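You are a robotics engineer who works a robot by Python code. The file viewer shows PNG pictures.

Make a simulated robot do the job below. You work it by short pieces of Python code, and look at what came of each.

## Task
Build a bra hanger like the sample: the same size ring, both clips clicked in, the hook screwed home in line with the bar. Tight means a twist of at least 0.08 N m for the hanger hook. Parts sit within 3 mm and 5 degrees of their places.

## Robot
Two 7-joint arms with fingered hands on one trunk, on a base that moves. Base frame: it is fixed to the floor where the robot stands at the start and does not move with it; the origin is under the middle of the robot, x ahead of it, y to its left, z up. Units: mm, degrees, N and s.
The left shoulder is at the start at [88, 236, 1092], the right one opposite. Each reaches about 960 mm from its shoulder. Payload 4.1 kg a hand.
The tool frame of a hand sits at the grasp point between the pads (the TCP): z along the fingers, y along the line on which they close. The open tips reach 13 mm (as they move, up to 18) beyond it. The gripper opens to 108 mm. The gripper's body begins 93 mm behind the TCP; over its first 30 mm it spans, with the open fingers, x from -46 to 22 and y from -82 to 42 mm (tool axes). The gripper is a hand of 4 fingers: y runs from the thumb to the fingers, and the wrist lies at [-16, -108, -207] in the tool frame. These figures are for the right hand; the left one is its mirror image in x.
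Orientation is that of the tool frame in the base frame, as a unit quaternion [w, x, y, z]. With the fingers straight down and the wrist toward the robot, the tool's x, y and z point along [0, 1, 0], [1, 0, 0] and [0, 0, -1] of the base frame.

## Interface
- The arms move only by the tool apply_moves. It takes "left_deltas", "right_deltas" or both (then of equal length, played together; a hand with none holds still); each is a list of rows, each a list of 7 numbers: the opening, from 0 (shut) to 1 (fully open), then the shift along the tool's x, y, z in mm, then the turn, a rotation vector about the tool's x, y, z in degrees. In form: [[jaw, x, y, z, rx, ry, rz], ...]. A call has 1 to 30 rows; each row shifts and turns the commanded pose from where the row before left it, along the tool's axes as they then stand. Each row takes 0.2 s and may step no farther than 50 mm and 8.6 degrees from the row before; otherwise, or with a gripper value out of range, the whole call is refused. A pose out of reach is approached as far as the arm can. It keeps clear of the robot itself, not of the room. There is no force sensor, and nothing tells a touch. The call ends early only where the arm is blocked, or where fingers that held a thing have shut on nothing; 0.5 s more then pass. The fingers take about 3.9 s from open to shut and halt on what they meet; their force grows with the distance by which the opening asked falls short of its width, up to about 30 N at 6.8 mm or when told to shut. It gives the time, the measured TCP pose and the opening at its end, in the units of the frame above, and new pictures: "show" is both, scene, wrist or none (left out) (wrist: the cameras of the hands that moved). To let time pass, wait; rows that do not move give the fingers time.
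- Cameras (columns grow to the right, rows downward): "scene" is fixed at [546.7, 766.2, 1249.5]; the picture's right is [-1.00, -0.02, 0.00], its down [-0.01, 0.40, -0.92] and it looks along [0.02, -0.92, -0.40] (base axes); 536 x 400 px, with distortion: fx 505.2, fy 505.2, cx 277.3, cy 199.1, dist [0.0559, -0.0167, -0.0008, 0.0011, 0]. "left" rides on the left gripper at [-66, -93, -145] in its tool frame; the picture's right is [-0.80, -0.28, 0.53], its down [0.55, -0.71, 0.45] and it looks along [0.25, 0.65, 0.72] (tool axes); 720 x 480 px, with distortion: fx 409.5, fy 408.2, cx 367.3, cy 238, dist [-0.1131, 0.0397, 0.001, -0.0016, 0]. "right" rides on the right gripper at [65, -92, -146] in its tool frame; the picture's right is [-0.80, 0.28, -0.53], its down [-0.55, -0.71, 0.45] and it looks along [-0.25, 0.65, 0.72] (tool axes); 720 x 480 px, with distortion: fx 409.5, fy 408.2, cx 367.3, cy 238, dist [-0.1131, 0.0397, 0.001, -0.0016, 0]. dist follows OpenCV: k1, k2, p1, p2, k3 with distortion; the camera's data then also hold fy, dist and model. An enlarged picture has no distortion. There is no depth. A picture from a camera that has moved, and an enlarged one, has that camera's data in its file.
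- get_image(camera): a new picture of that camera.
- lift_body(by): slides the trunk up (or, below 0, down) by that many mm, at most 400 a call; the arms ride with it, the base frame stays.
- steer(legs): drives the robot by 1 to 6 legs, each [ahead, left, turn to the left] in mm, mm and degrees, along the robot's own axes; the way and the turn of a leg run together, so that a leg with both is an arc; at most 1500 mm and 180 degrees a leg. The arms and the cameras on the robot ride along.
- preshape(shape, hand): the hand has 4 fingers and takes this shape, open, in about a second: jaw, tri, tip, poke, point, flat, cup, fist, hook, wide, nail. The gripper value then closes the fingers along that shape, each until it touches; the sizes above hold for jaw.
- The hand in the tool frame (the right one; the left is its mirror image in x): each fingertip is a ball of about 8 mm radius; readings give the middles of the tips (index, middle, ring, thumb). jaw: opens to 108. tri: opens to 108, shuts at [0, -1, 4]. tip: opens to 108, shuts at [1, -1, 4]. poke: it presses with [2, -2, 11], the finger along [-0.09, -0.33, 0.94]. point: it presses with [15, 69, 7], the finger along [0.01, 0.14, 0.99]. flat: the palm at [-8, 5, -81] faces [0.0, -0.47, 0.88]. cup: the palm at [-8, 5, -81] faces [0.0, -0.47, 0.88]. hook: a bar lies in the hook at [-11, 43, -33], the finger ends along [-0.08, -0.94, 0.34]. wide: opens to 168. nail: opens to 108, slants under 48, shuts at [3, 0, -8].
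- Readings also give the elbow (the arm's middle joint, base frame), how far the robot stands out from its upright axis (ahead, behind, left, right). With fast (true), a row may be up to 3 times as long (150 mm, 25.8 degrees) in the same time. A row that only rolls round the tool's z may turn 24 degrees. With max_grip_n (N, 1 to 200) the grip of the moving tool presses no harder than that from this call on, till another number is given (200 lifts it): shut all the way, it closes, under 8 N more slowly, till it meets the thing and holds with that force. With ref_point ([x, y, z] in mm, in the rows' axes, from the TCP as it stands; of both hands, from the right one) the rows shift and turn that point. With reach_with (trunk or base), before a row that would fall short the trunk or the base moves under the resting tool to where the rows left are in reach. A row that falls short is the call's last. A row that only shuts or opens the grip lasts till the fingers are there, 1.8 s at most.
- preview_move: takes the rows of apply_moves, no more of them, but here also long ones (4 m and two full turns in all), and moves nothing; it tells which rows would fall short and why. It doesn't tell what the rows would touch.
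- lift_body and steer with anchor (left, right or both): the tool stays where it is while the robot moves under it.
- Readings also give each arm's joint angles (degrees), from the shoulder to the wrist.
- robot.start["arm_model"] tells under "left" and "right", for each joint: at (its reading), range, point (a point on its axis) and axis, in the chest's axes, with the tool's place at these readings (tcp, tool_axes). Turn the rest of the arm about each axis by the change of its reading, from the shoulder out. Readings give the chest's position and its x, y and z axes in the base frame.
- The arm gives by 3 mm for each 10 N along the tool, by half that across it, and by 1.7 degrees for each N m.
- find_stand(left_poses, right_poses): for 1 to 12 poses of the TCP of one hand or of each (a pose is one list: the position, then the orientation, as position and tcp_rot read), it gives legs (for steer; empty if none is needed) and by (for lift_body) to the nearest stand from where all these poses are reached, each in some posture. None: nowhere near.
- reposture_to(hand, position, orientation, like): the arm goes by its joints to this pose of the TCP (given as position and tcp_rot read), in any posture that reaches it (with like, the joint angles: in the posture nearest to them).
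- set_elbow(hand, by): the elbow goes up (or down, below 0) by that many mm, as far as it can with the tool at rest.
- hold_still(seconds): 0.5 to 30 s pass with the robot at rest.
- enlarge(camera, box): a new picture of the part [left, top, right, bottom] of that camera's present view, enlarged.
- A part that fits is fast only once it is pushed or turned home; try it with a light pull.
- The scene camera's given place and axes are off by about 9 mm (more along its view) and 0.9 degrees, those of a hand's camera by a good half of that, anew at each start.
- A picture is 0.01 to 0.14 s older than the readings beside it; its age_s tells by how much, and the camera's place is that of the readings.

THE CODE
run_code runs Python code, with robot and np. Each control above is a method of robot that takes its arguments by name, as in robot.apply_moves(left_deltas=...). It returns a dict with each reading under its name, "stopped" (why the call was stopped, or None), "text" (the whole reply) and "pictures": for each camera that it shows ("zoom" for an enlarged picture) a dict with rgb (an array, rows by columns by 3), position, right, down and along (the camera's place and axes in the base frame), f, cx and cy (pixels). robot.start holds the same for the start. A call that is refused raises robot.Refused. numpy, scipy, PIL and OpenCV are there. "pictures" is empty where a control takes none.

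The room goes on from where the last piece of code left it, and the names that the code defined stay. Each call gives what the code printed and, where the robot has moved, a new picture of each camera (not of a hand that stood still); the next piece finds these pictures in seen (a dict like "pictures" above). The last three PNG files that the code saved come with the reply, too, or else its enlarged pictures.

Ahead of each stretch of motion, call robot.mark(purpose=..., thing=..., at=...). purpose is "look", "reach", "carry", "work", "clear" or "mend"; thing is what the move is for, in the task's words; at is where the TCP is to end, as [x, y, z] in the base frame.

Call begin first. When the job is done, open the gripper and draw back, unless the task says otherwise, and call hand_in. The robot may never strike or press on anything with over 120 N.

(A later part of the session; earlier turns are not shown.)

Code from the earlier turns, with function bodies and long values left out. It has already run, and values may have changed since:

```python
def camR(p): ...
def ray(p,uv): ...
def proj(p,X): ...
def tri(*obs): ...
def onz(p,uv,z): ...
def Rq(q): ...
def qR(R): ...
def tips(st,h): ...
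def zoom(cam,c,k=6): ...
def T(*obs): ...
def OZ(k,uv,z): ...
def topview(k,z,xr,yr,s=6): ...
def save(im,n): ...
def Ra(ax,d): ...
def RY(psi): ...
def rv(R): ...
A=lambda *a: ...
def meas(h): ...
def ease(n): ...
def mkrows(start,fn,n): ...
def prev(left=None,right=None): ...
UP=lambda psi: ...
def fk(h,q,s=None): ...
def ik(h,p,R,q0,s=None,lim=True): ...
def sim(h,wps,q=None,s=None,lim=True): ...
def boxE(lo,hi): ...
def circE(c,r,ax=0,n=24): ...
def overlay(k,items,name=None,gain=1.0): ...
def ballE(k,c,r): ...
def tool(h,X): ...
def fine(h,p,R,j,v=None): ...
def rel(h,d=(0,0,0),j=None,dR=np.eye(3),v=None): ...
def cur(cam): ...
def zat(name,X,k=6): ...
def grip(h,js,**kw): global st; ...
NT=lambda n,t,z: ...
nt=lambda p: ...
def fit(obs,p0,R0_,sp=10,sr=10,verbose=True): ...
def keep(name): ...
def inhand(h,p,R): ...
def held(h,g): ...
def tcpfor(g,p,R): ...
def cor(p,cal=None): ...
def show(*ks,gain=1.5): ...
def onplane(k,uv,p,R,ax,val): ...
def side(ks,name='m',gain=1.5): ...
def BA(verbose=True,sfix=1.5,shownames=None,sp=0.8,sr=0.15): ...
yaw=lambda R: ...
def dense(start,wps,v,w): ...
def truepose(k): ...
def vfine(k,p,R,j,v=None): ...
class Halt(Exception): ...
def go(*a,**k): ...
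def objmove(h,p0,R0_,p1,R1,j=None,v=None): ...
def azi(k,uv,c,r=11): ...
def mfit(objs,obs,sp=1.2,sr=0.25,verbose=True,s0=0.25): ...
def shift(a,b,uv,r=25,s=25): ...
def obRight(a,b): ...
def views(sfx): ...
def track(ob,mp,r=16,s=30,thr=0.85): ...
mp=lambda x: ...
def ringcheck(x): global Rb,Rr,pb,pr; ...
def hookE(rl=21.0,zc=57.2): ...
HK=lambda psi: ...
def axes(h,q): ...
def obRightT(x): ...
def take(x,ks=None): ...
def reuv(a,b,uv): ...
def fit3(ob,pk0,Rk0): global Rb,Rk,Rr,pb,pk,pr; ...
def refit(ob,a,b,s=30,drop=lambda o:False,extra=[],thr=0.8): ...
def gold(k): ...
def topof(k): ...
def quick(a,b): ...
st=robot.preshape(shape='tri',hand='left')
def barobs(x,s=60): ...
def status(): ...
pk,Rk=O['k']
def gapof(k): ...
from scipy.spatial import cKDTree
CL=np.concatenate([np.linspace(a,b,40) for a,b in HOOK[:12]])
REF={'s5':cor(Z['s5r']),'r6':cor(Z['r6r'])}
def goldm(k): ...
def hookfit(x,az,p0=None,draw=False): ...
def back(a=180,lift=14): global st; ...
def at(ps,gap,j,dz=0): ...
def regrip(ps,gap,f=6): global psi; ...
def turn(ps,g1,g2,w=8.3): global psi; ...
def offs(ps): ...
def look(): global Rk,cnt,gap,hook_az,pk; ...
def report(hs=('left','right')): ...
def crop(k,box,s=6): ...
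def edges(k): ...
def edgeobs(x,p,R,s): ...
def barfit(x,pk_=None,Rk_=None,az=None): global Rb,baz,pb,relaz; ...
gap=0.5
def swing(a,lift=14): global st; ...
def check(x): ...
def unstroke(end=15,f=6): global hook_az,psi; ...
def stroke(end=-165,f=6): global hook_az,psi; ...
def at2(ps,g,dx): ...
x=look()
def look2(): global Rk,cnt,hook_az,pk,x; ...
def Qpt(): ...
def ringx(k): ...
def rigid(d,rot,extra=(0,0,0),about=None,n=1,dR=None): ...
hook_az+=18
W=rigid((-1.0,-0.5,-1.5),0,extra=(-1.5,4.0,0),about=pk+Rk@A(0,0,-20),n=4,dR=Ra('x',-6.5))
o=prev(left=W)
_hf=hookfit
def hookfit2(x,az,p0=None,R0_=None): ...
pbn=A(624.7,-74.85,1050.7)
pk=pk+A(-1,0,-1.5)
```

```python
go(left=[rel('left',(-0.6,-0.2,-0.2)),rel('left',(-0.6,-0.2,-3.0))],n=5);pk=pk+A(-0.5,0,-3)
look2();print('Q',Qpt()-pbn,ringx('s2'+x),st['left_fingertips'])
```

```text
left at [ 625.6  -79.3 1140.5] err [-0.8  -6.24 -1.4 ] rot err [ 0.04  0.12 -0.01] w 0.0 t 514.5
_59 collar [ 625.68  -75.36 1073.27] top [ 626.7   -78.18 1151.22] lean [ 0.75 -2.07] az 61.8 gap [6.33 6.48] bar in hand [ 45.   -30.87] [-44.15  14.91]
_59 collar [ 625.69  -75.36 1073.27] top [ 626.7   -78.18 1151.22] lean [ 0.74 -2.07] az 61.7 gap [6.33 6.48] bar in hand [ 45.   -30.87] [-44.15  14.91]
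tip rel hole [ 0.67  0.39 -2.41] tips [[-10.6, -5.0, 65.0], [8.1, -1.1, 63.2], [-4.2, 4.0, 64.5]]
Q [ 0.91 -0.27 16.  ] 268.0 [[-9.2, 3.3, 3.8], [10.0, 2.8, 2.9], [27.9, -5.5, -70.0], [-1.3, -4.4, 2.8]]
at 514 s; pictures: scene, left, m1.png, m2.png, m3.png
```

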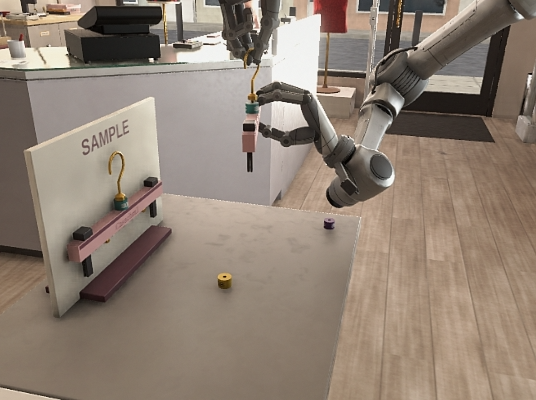

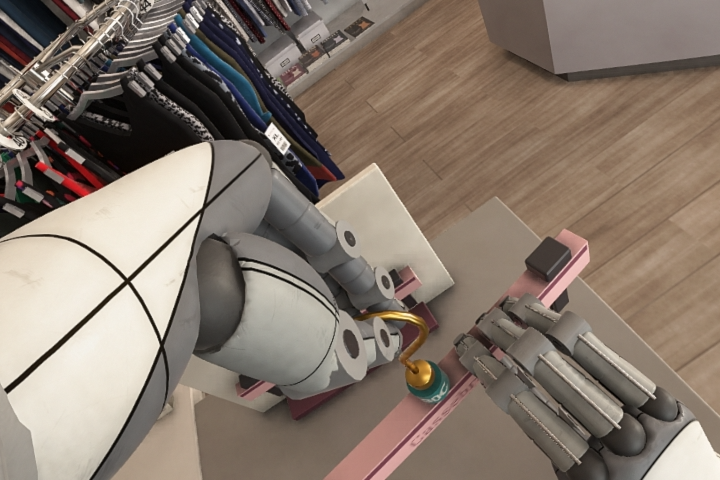

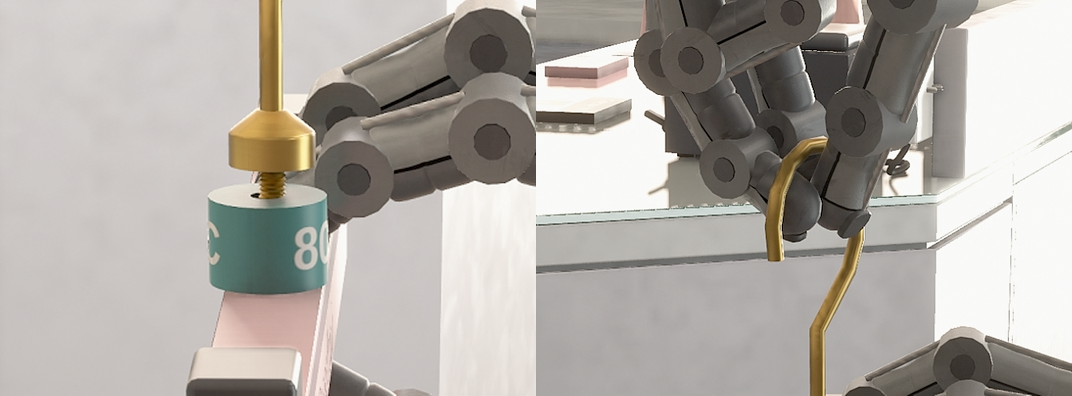

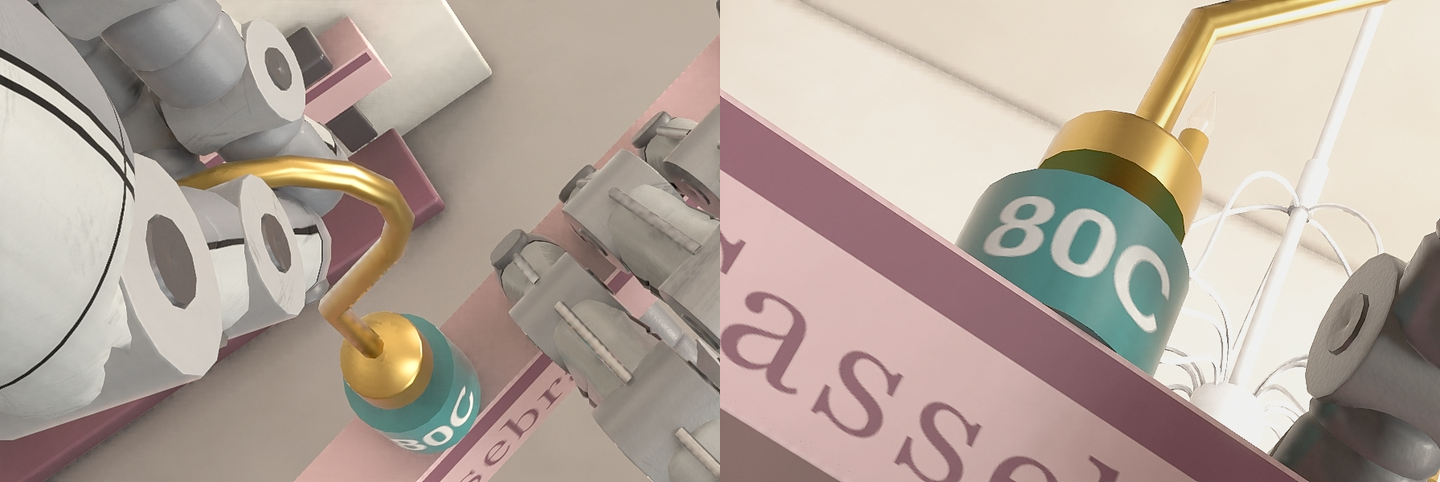

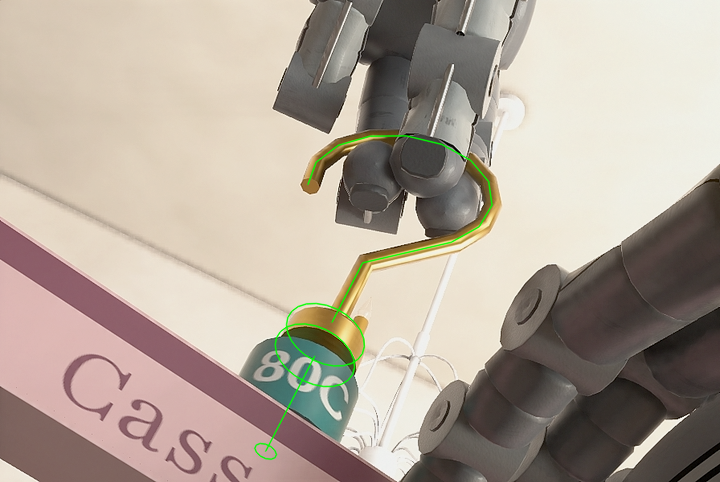

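```python
W=rigid((0,0,0),30.5,extra=(1.3,1.5,0),about=pk+Rk@A(0,0,-25),n=5)
W=[rel('left',(0,0.5,-1.0))]+[[w[0]+A(0,0.5,-1.0),w[1],w[2]] for w in W]
o=prev(left=W);assert 'every row is in reach' in o['text']
go(left=W,v=2.0,w=6);hook_az+=30
look2();barfit(x)
```

```text
every row is in reach
left fingertips at the last pose, as now bent (base frame): [[635.0, -85.0, 1137.0], [630.0, -67.0, 1136.0], [614.0, -44.0, 1206.0], [625.0, -80.0, 1137.0]]
   left at [ 628.9  -76.9 1137.9] err [-0.52 -6.11 -3.  ] rot err [ 0.03 -0.17 -0.04] w 0.0 t 516.4
_60 collar [ 625.9   -74.36 1071.83] top [ 628.68  -74.35 1149.78] lean [2.04 0.01] az 84.5 gap [4.04 4.04] bar in hand [ 45.   -30.88] [-39.86  13.65]
_60 collar [ 625.9   -74.35 1071.83] top [ 628.68  -74.35 1149.78] lean [2.04 0.  ] az 84.5 gap [4.04 4.04] bar in hand [ 45.   -30.88] [-39.86  13.65]
tip rel hole [ 0.3   0.5  -3.85] tips [[-11.8, -6.4, 63.0], [7.6, -0.8, 62.3], [-5.8, 5.1, 62.5]]
_60 20 bar [ 625.13  -74.44 1051.07] az 92.0 lean [ 1.93 -0.44] hook-bar -7.5 mod -7.5
at 516 s; pictures: scene, left, m1.png, m2.png, m3.png
```

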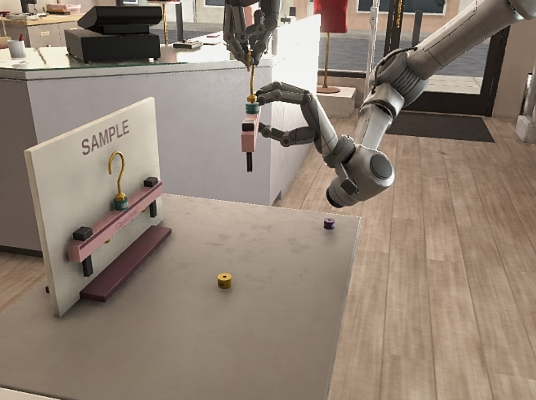

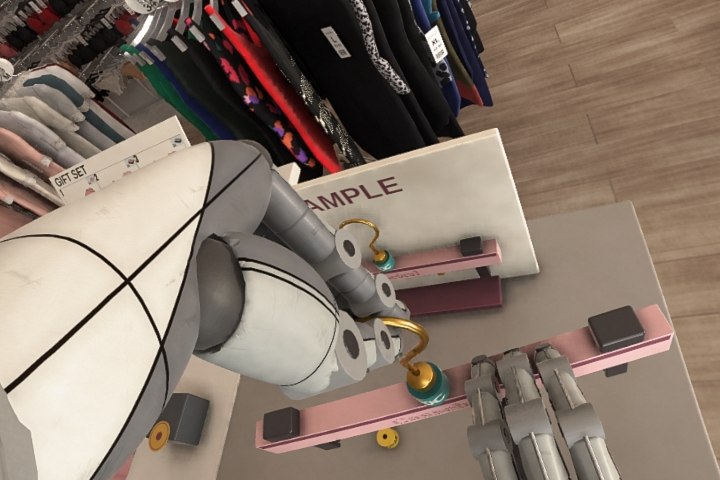

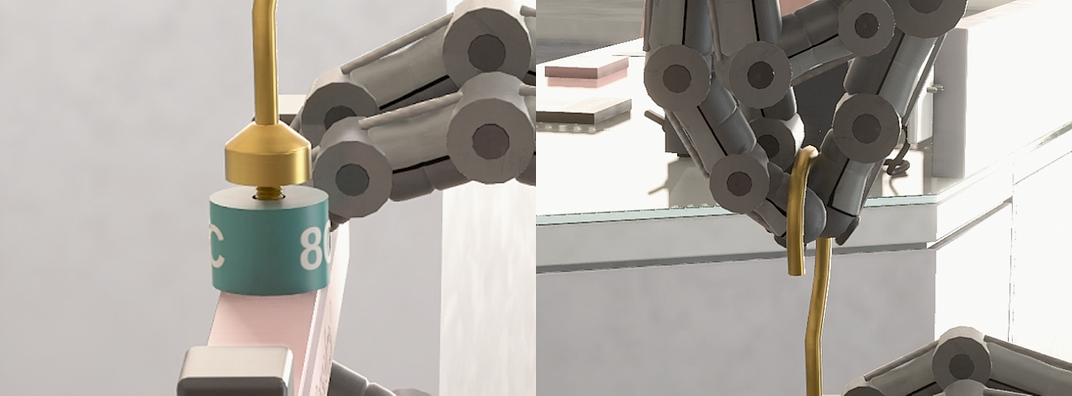

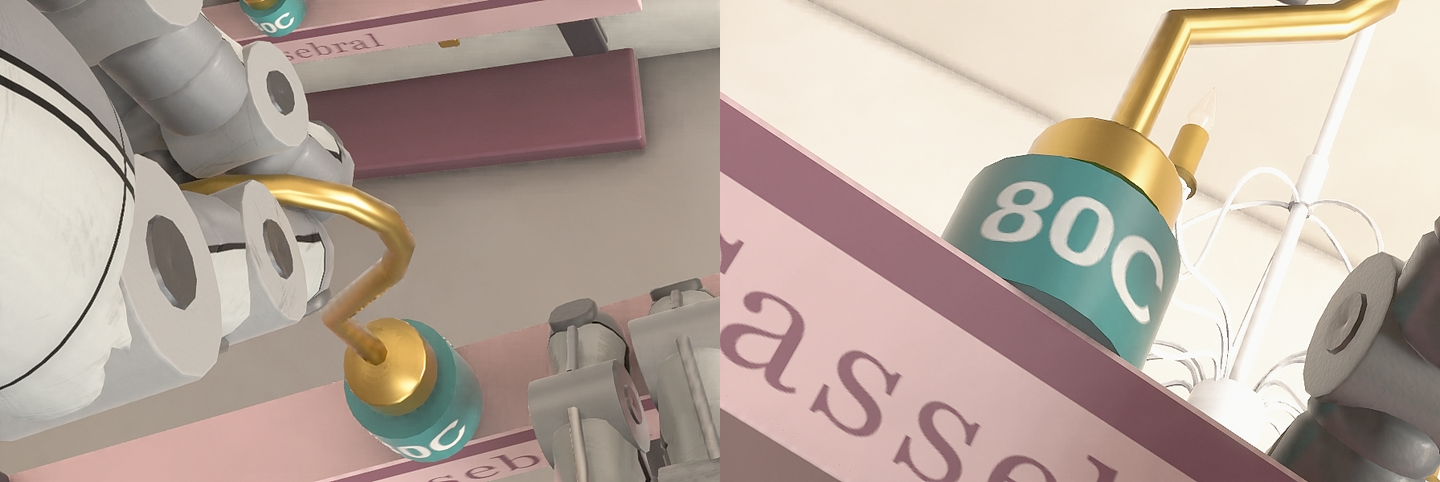

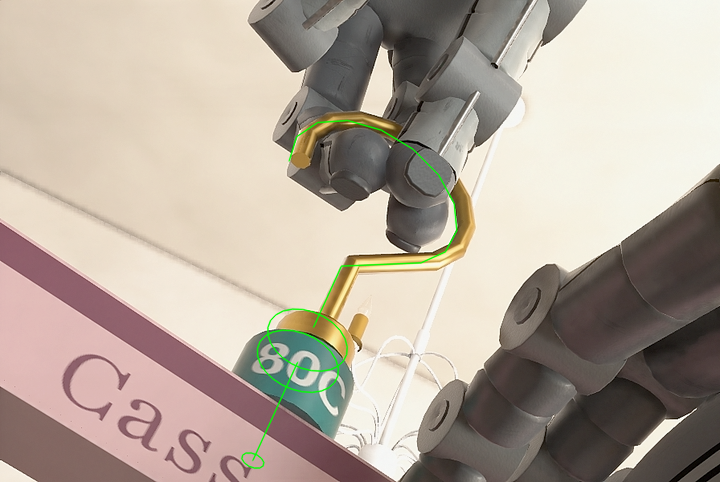

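```python
grip('left',[0.2]);x=look();barfit(x)
psi=hook_az-90
top=pk+Rk@A(0,0,78);print(top,at(psi,5.6,0.14)[0])
w1=at(psi,5.6,0.13);w1[0]=w1[0]+A(1.5,0.8,0)
go(left=[rel('left',(0,0,6)),w1],v=4,w=6)
x=look();barfit(x)
side(['s6'+x,'s6_40'],'m1');side(['l6'+x,'l6_40'],'m2');side(['r6'+x,'r6_40'],'m3')
```

```text
left at [ 629.   -77.  1137.9] err [-0.42 -6.21 -3.  ] rot err [ 0.03 -0.17 -0.13] w 20.4 t 517.9
_61 collar [ 624.83  -74.37 1071.12] top [ 626.97  -75.02 1149.09] lean [ 1.57 -0.48] az 84.7 gap [4.02 4.01] bar in hand [  4.97 -41.51] [-41.23  20.77]
   => az 84.7 gap 4.05
_61 20 bar [ 624.66  -74.84 1051.31] az 92.2 lean [ 1.41 -0.64] hook-bar -7.5 mod -7.5
[ 626.97  -75.02 1149.09] [ 626.89  -70.   1153.  ]
   left at [ 627.9  -76.2 1151.9] err [-0.49 -7.   -1.1 ] rot err [0.17 0.15 0.05] w 14.8 t 519.6
_62 collar [ 625.27  -74.36 1071.23] top [ 628.76  -75.87 1149.14] lean [ 2.56 -1.11] az 84.5 gap [3.95 3.96] bar in hand [-23.77 -40.77] [-31.83  22.12]
   => az 84.5 gap 4.11
_62 20 bar [ 625.12  -74.83 1051.44] az 91.7 lean [ 2.12 -0.86] hook-bar -7.2 mod -7.2
at 520 s; pictures: scene, left, m1.png, m2.png, m3.png
```

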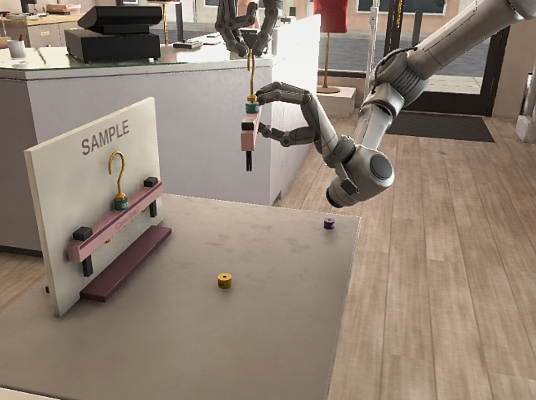

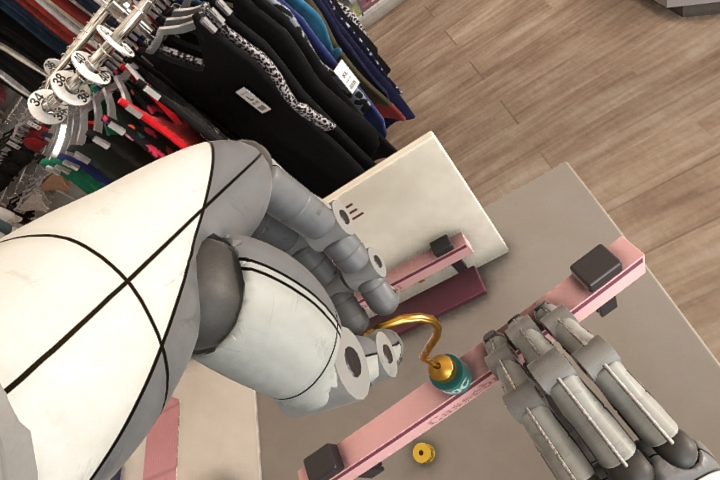

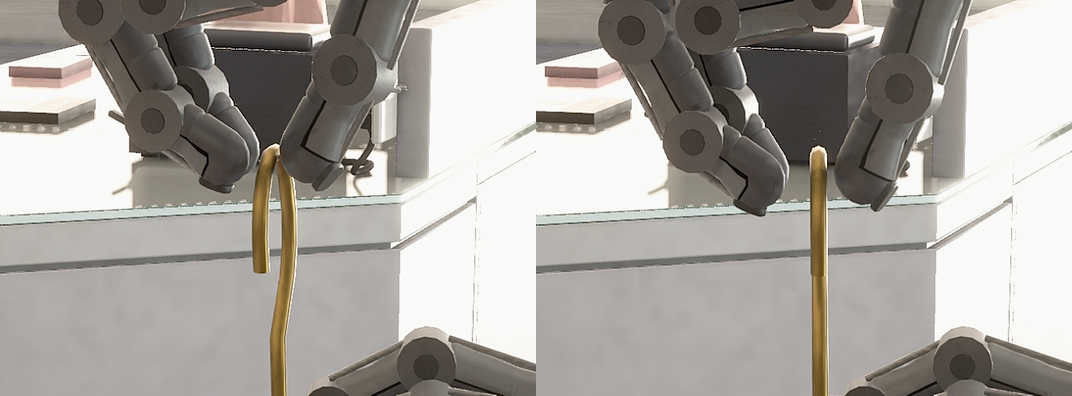

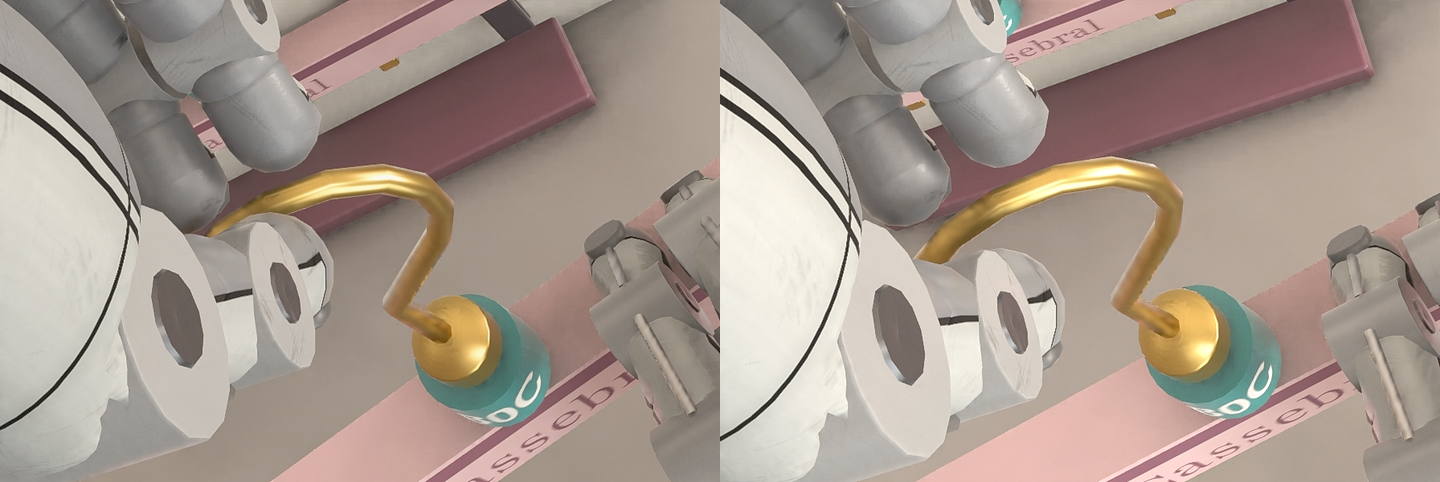

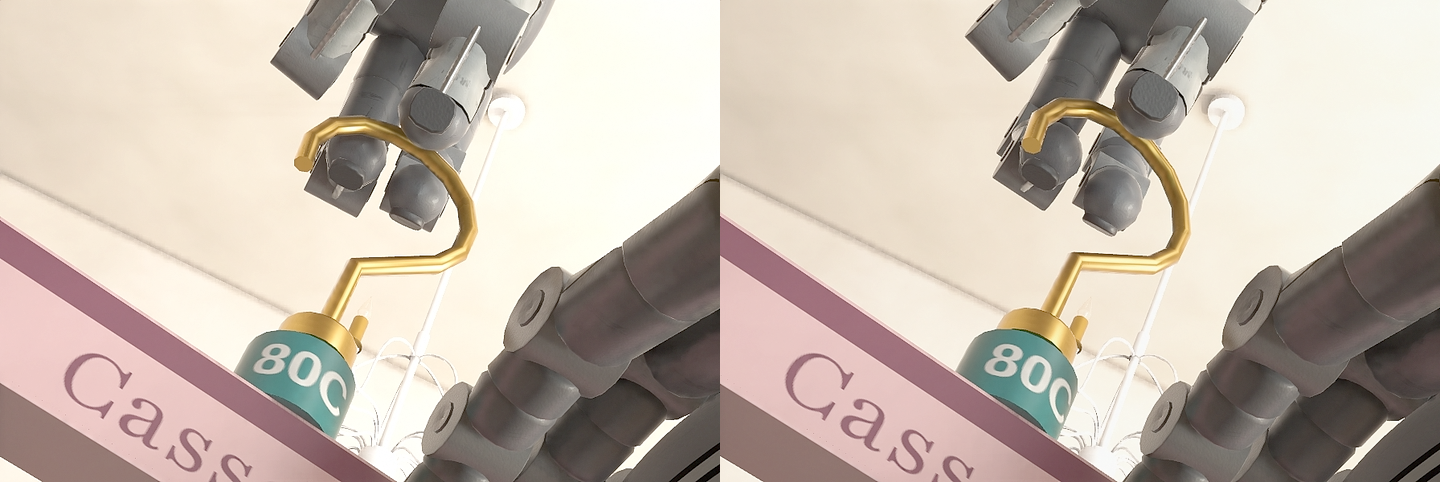

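```python
go(left=[rel('left',(-2.3,1.0,-1.2),j=0.1)],n=2);grip('left',[0.0],max_grip_n=6)
x=look();barfit(x);xa=x
go(left=[rel('left',(0,0,1.6)),rel('left',(0,0,1.6),dR=Ra('z',-relaz+0.6))],n=4);psi+=-relaz+0.6
x=look();barfit(x)
side(['s6'+x,'s6'+xa],'m1');side(['l6'+x,'r6'+x],'m2');side(['s2'+x,'s2'+xa],'m3')
```

```text
left at [ 625.5  -74.8 1151.3] err [-0.59 -6.6  -0.5 ] rot err [0.08 0.08 0.12] w 10.5 t 520.5
   left at [ 625.5  -74.9 1151. ] err [-0.59 -6.7  -0.8 ] rot err [0.01 0.16 0.12] w 0.9 t 521.4
_63 collar [ 623.65  -74.26 1070.82] top [ 625.6   -75.33 1148.78] lean [ 1.43 -0.78] az 85.4 gap [4.04 4.02] bar in hand [ 15.32 -41.49] [-45.    23.18]
   => az 85.3 gap 4.12
_63 20 bar [ 623.76  -74.11 1051.32] az 92.6 lean [ 1.   -0.78] hook-bar -7.3 mod -7.3
   left at [ 626.1  -74.2 1151.9] err [ 0.01 -6.   -1.5 ] rot err [0.32 0.01 0.05] w 0.3 t 522.7
_64 collar [ 623.48  -74.62 1071.26] top [ 625.45  -75.34 1149.23] lean [ 1.45 -0.53] az 88.4 gap [4.03 3.97] bar in hand [-30.82 -39.09] [-45.    25.22]
   => az 88.4 gap 4.04
_64 20 bar [ 623.82  -74.78 1051.97] az 93.0 lean [ 0.9  -0.91] hook-bar -4.6 mod -4.6
at 523 s; pictures: scene, left, m1.png, m2.png, m3.png
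```

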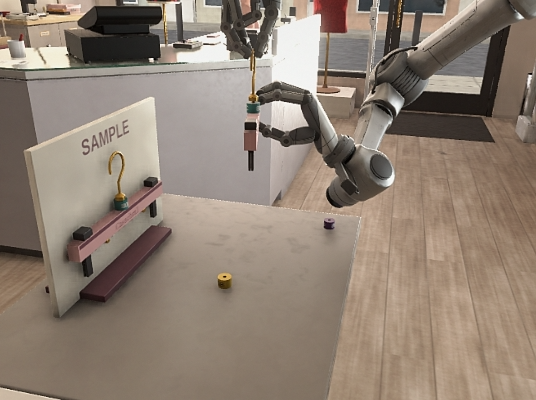

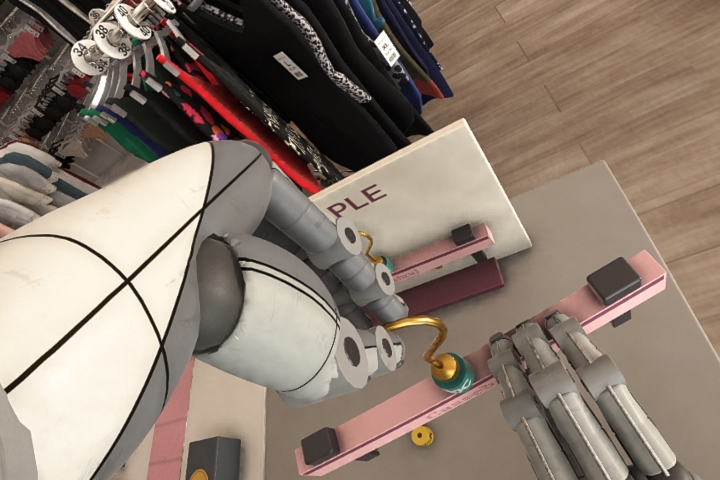

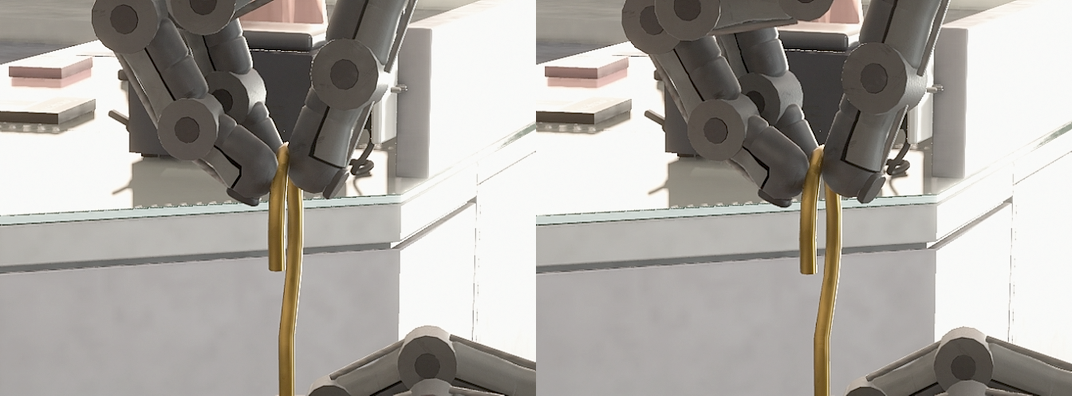

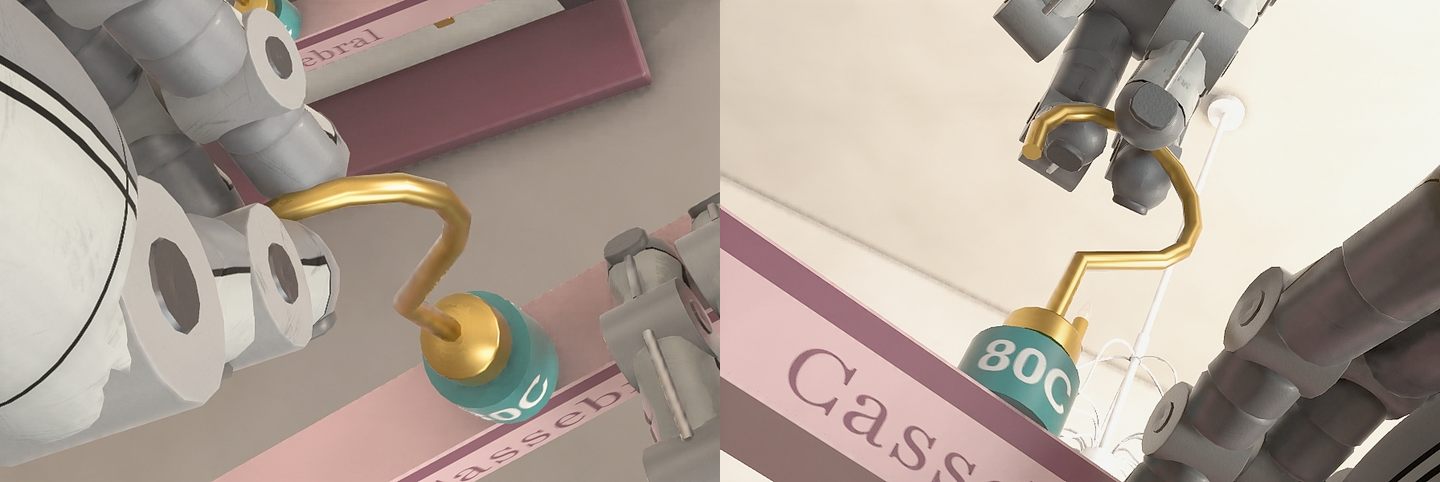

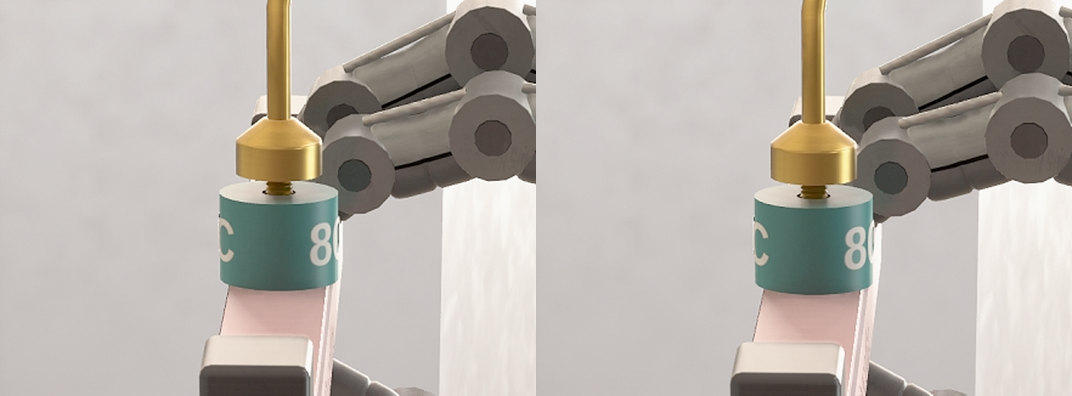

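```python
xa=x
go(left=[rel('left',(0.3,0.3,1.6),dR=Ra('z',5.2))],n=4);psi+=5.2
x=look();barfit(x)
side(['s6'+x,'s6'+xa],'m1');side(['l6'+x,'r6'+x],'m2');side(['s2'+x,'s2'+xa],'m3')
```

```text
left at [ 627.4  -74.4 1152.1] err [ 1.01 -6.5  -2.9 ] rot err [0.08 0.09 0.28] w 0.3 t 524.0
_65 collar [ 623.53  -74.78 1071.61] top [ 625.97  -75.95 1149.57] lean [ 1.8  -0.85] az 88.8 gap [3.99 3.95] bar in hand [  3.53 -38.83] [-7.63 45.  ]
   => az 88.8 gap 4.07
_65 20 bar [ 623.81  -75.37 1052.36] az 93.7 lean [ 1.38 -1.12] hook-bar -4.9 mod -4.9
at 524 s; pictures: scene, left, m1.png, m2.png, m3.png
```

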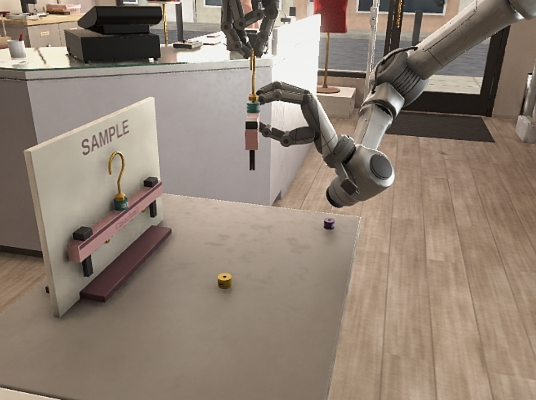

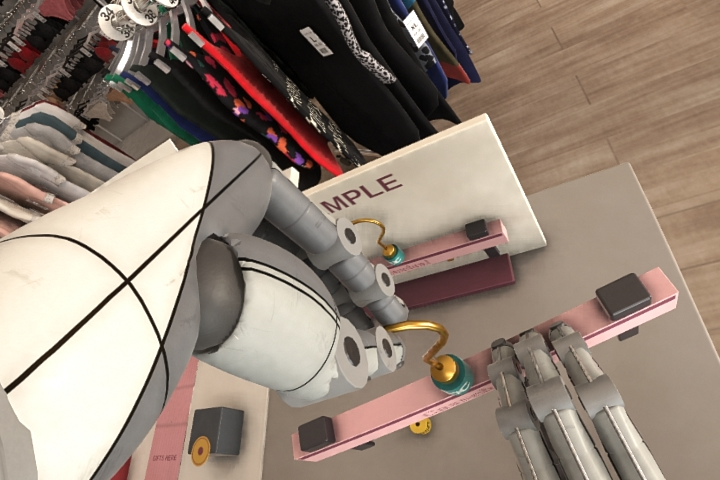

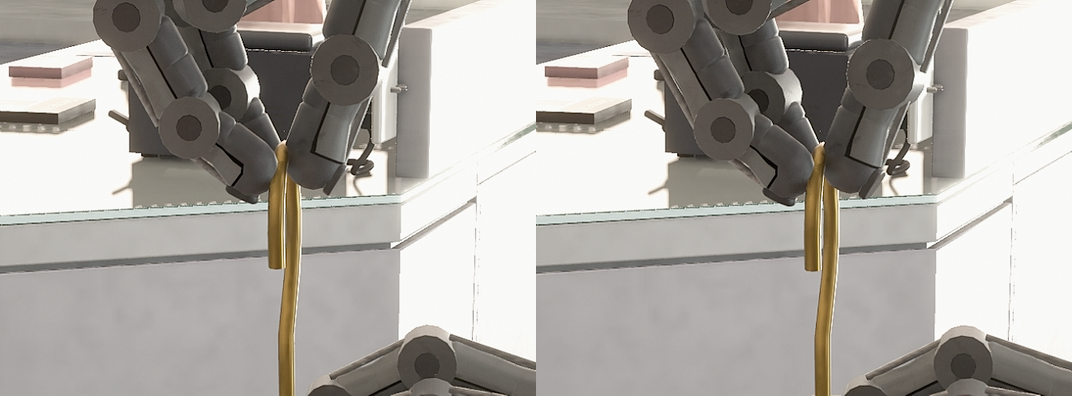

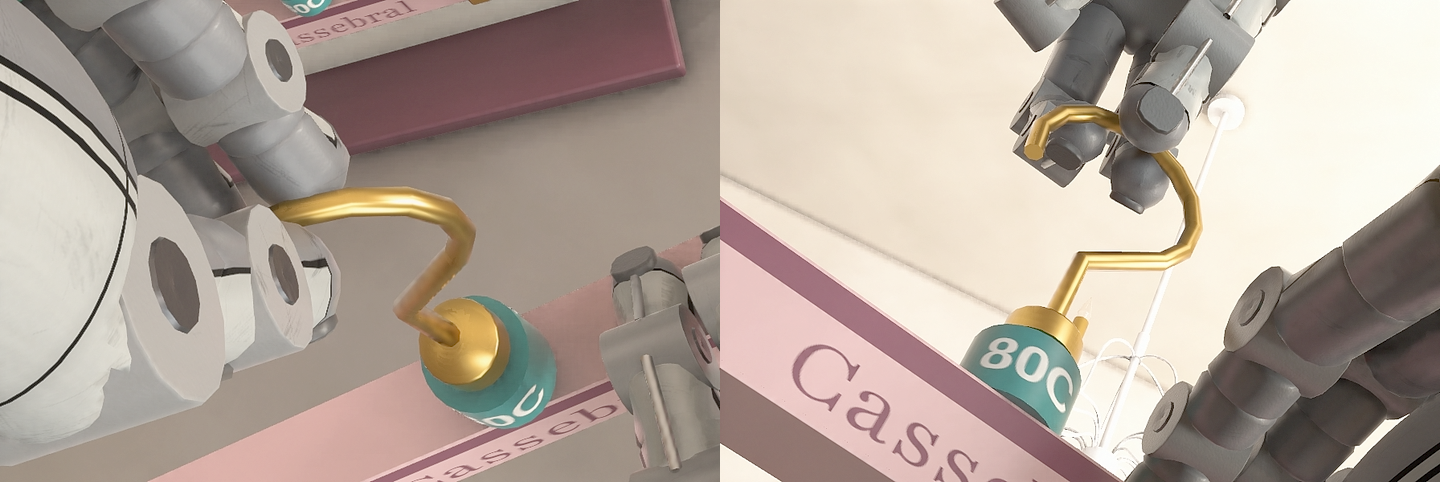

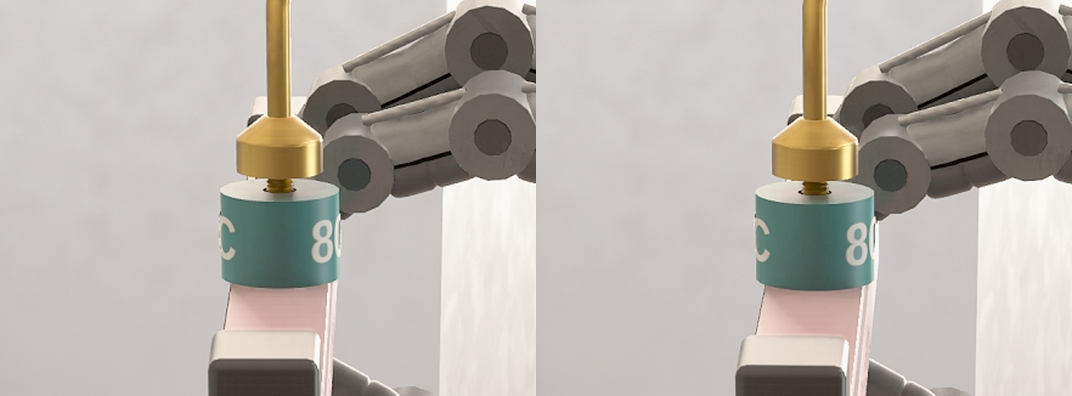

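```python
xa=x
go(left=[rel('left',(0,0.3,1.3),dR=Ra('z',2.5))],n=3);psi+=2.5
x=look();barfit(x)
side(['s6'+x,'s6'+xa],'m1');side(['l6'+x,'r6'+x],'m2');side(['s2'+x,'s2'+xa],'m3')
```

```text
left at [ 626.4  -74.  1154. ] err [ 0.01 -6.4  -2.3 ] rot err [ 0.23  0.1  -0.02] w 0.3 t 525.1
_66 collar [ 624.81  -75.96 1074.05] top [ 625.33  -73.48 1152.01] lean [0.38 1.83] az 90.9 gap [8.2  8.24] bar in hand [ 45.   -42.05] [-42.06  22.27]
   => az 90.9 gap 7.81
_66 19 bar [ 625.83  -80.35 1052.56] az 92.9 lean [-0.3   1.13] hook-bar -2.0 mod -2.0
at 525 s; pictures: scene, m1.png, m2.png, m3.png
```

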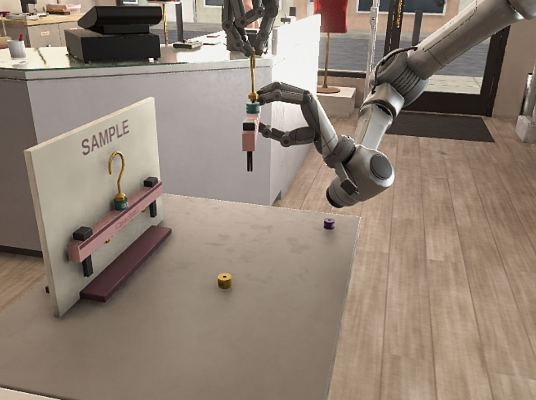

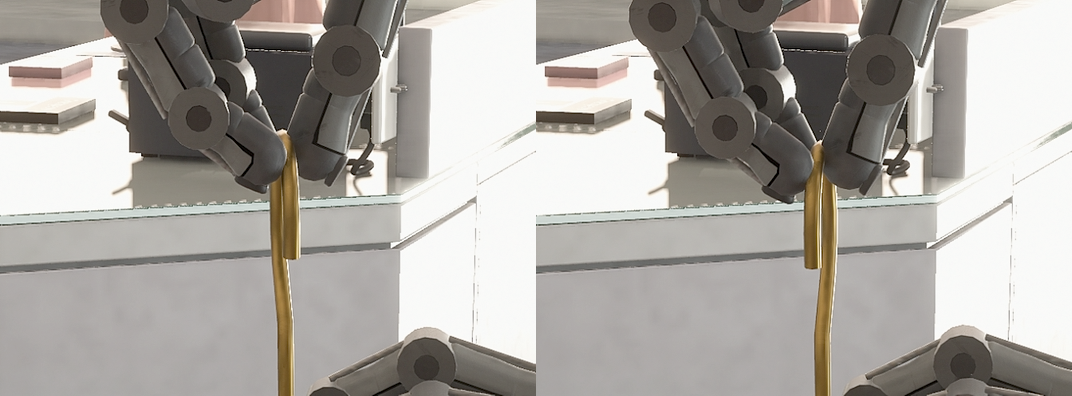

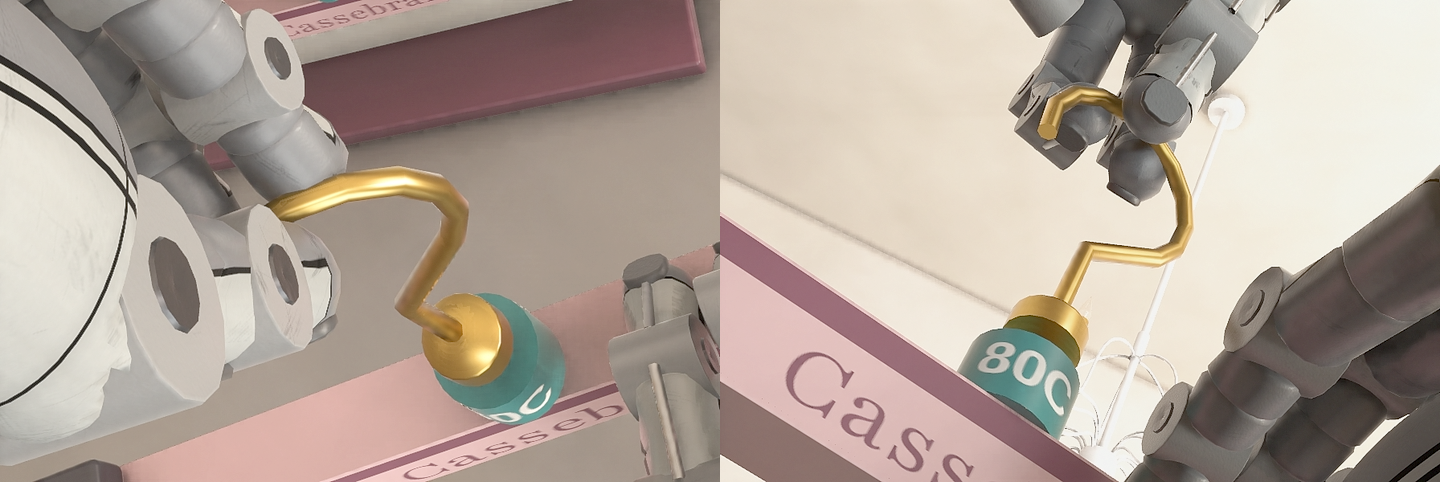

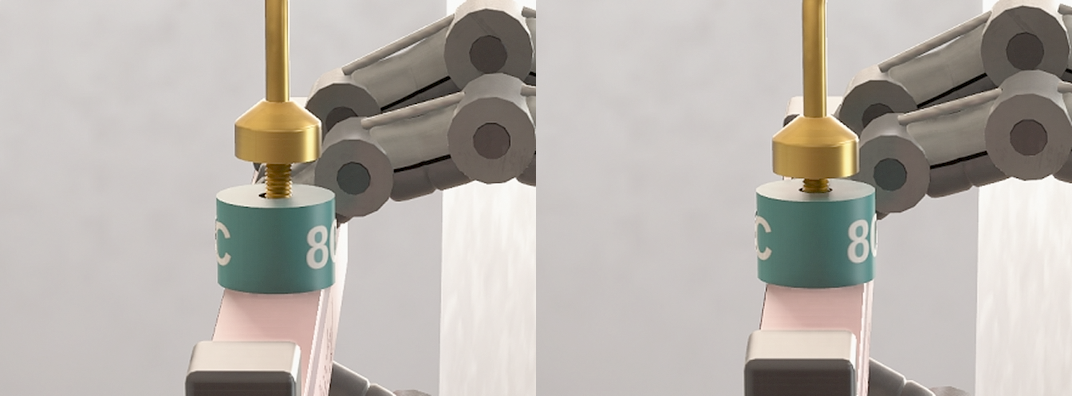

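```python
import io,contextlib
def hookcost(x,p,R):
    c=0
    for k,q in REF.items():
        px=np.argwhere(goldm(k+x))[::2,::-1].astype(float);sc=((p+R@A(0,0,50)-q['position'])@q['along'])/q['f'];d,i=cKDTree(proj(q,p+CL@R.T)).query(px);m=(d*sc<8)&(i>22);c+=np.mean((d[m]*sc)**2)
    return c
def hookfit(x,az,p0=None):
    best=None
    for da in(0,-7,7):
        f=io.StringIO()
        with contextlib.redirect_stdout(f): p,R=_hf(x,az+da,p0)
        c=hookcost(x,p,R)
        if best is None or c<best[0]:best=(c,p,R,f.getvalue())
    print(best[3].split('bar in hand')[0],'cost %.2f'%best[0]);return best[1],best[2]
for xx,az in(('_40',92),('_49',92),('_61',85),('_65',89),('_66',97)):p_,R_=hookfit(xx,az,A(624.3,-74.6,1071+3*(xx=='_66')))
pk,Rk=p_,R_;hook_az=yaw(Rk);barfit(x)
assert 4<relaz<14
xa=x;d=-relaz-0.3
go(left=[rel('left',(0,0,-2.0)),rel('left',(0,0,-3.0),dR=Ra('z',d))],n=5);psi+=d;hook_az+=d
x=look();barfit(x)
side(['s6'+x,'s6'+xa],'m1');side(['l6'+x,'r6'+x],'m2');side(['s2'+x,'s2'+xa],'m3')
```

```text
_40 collar [ 624.22  -74.14 1070.67] top [ 626.07  -74.1  1148.65] lean [1.36 0.03] az 92.6 gap [3.89 3.95]  cost 2.50
_49 collar [ 624.77  -74.79 1070.64] top [ 625.3   -74.23 1148.64] lean [0.38 0.41] az 92.2 gap [3.99 4.01]  cost 2.21
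_61 collar [ 624.83  -74.36 1071.12] top [ 626.97  -75.03 1149.09] lean [ 1.57 -0.49] az 84.7 gap [4.02 4.01]  cost 2.77
_65 collar [ 623.53  -74.78 1071.61] top [ 625.97  -75.95 1149.57] lean [ 1.8  -0.85] az 88.8 gap [3.99 3.95]  cost 3.02
_66 collar [ 624.1   -75.08 1075.16] top [ 625.67  -75.42 1153.14] lean [ 1.16 -0.25] az 100.5 gap [8.2  8.24]  cost 2.60
_66 20 bar [ 624.64  -75.13 1051.22] az 92.3 lean [ 1.45 -0.74] hook-bar 8.1 mod 8.1
   left at [ 625.3  -73.1 1152.4] err [-1.09 -5.5  -0.9 ] rot err [0.08 0.08 0.28] w 0.3 t 526.6
_67 collar [ 624.52  -74.87 1072.08] top [ 624.57  -74.62 1150.08] lean [0.03 0.18] az 90.8 gap [5.06 5.12]  cost 2.29
   => az 90.8 gap 4.99
_67 19 bar [ 626.36  -78.49 1052.48] az 92.4 lean [4.36 0.34] hook-bar -1.6 mod -1.6
at 527 s; pictures: scene, left, m1.png, m2.png, m3.png
```

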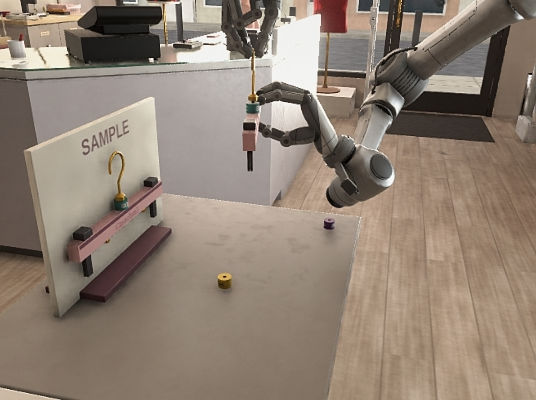

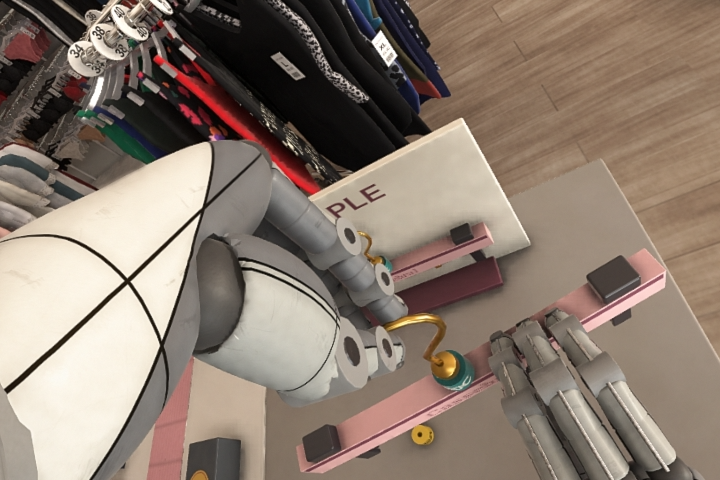

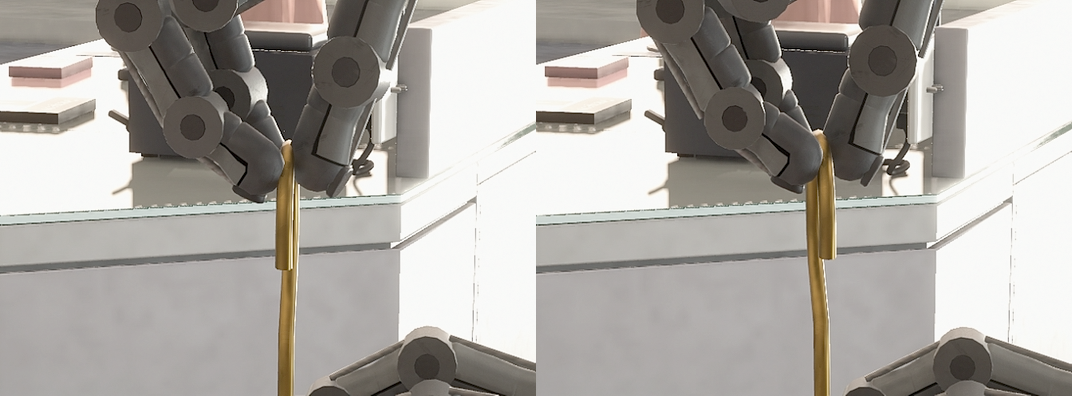

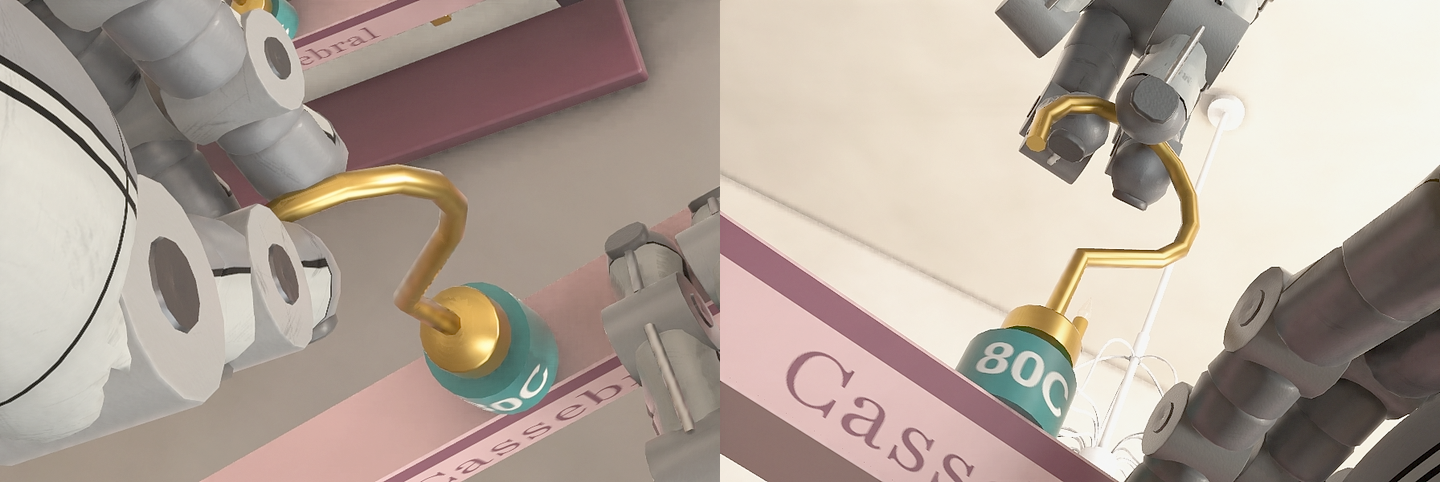

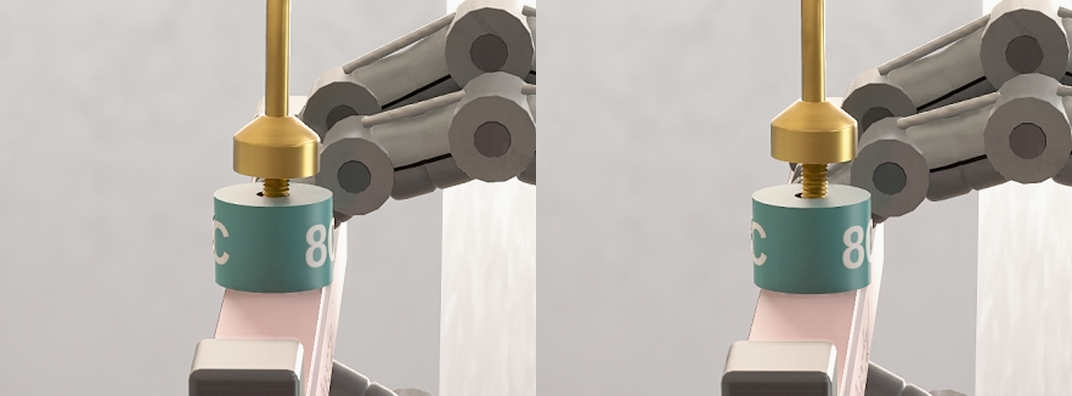

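```python
robot.mark(purpose="work",thing="hook",at=[627,-74,1152])
go(left=[rel('left',(1.8,-0.3,-0.2),dR=Ra('z',2.0))],n=2);psi+=2.0;hook_az+=1.8
x=look();barfit(x);xa=x
assert abs(relaz)<1.5 and gap<5.8
grip('left',[0.115])
x=look();barfit(x)
side(['s6'+x,'s6'+xa],'m1');side(['l6'+x,'r6'+x],'m2');side(['s2'+x,'s2'+xa],'m3')
```

```text
left at [ 627.1  -72.9 1150.8] err [-1.09 -5.   -2.3 ] rot err [0.4  0.09 0.15] w 0.3 t 527.5
_68 collar [ 624.34  -74.84 1071.77] top [ 626.14  -75.29 1149.75] lean [ 1.32 -0.33] az 92.3 gap [4.57 4.63]  cost 2.35
   => az 92.3 gap 4.60
_68 20 bar [ 624.57  -75.   1051.49] az 92.4 lean [ 1.26 -0.76] hook-bar -0.1 mod -0.1
   left at [ 627.1  -72.8 1151. ] err [-1.09 -4.9  -2.1 ] rot err [0.4  0.09 0.15] w 12.8 t 529.2
_69 collar [ 624.4   -74.64 1071.19] top [ 627.1   -74.98 1149.15] lean [ 1.98 -0.25] az 91.4 gap [4.04 4.04]  cost 2.40
   => az 91.4 gap 4.03
_69 20 bar [ 624.64  -74.9  1051.44] az 92.1 lean [ 1.33 -0.74] hook-bar -0.7 mod -0.7
at 529 s; pictures: scene, left, m1.png, m2.png, m3.png
```

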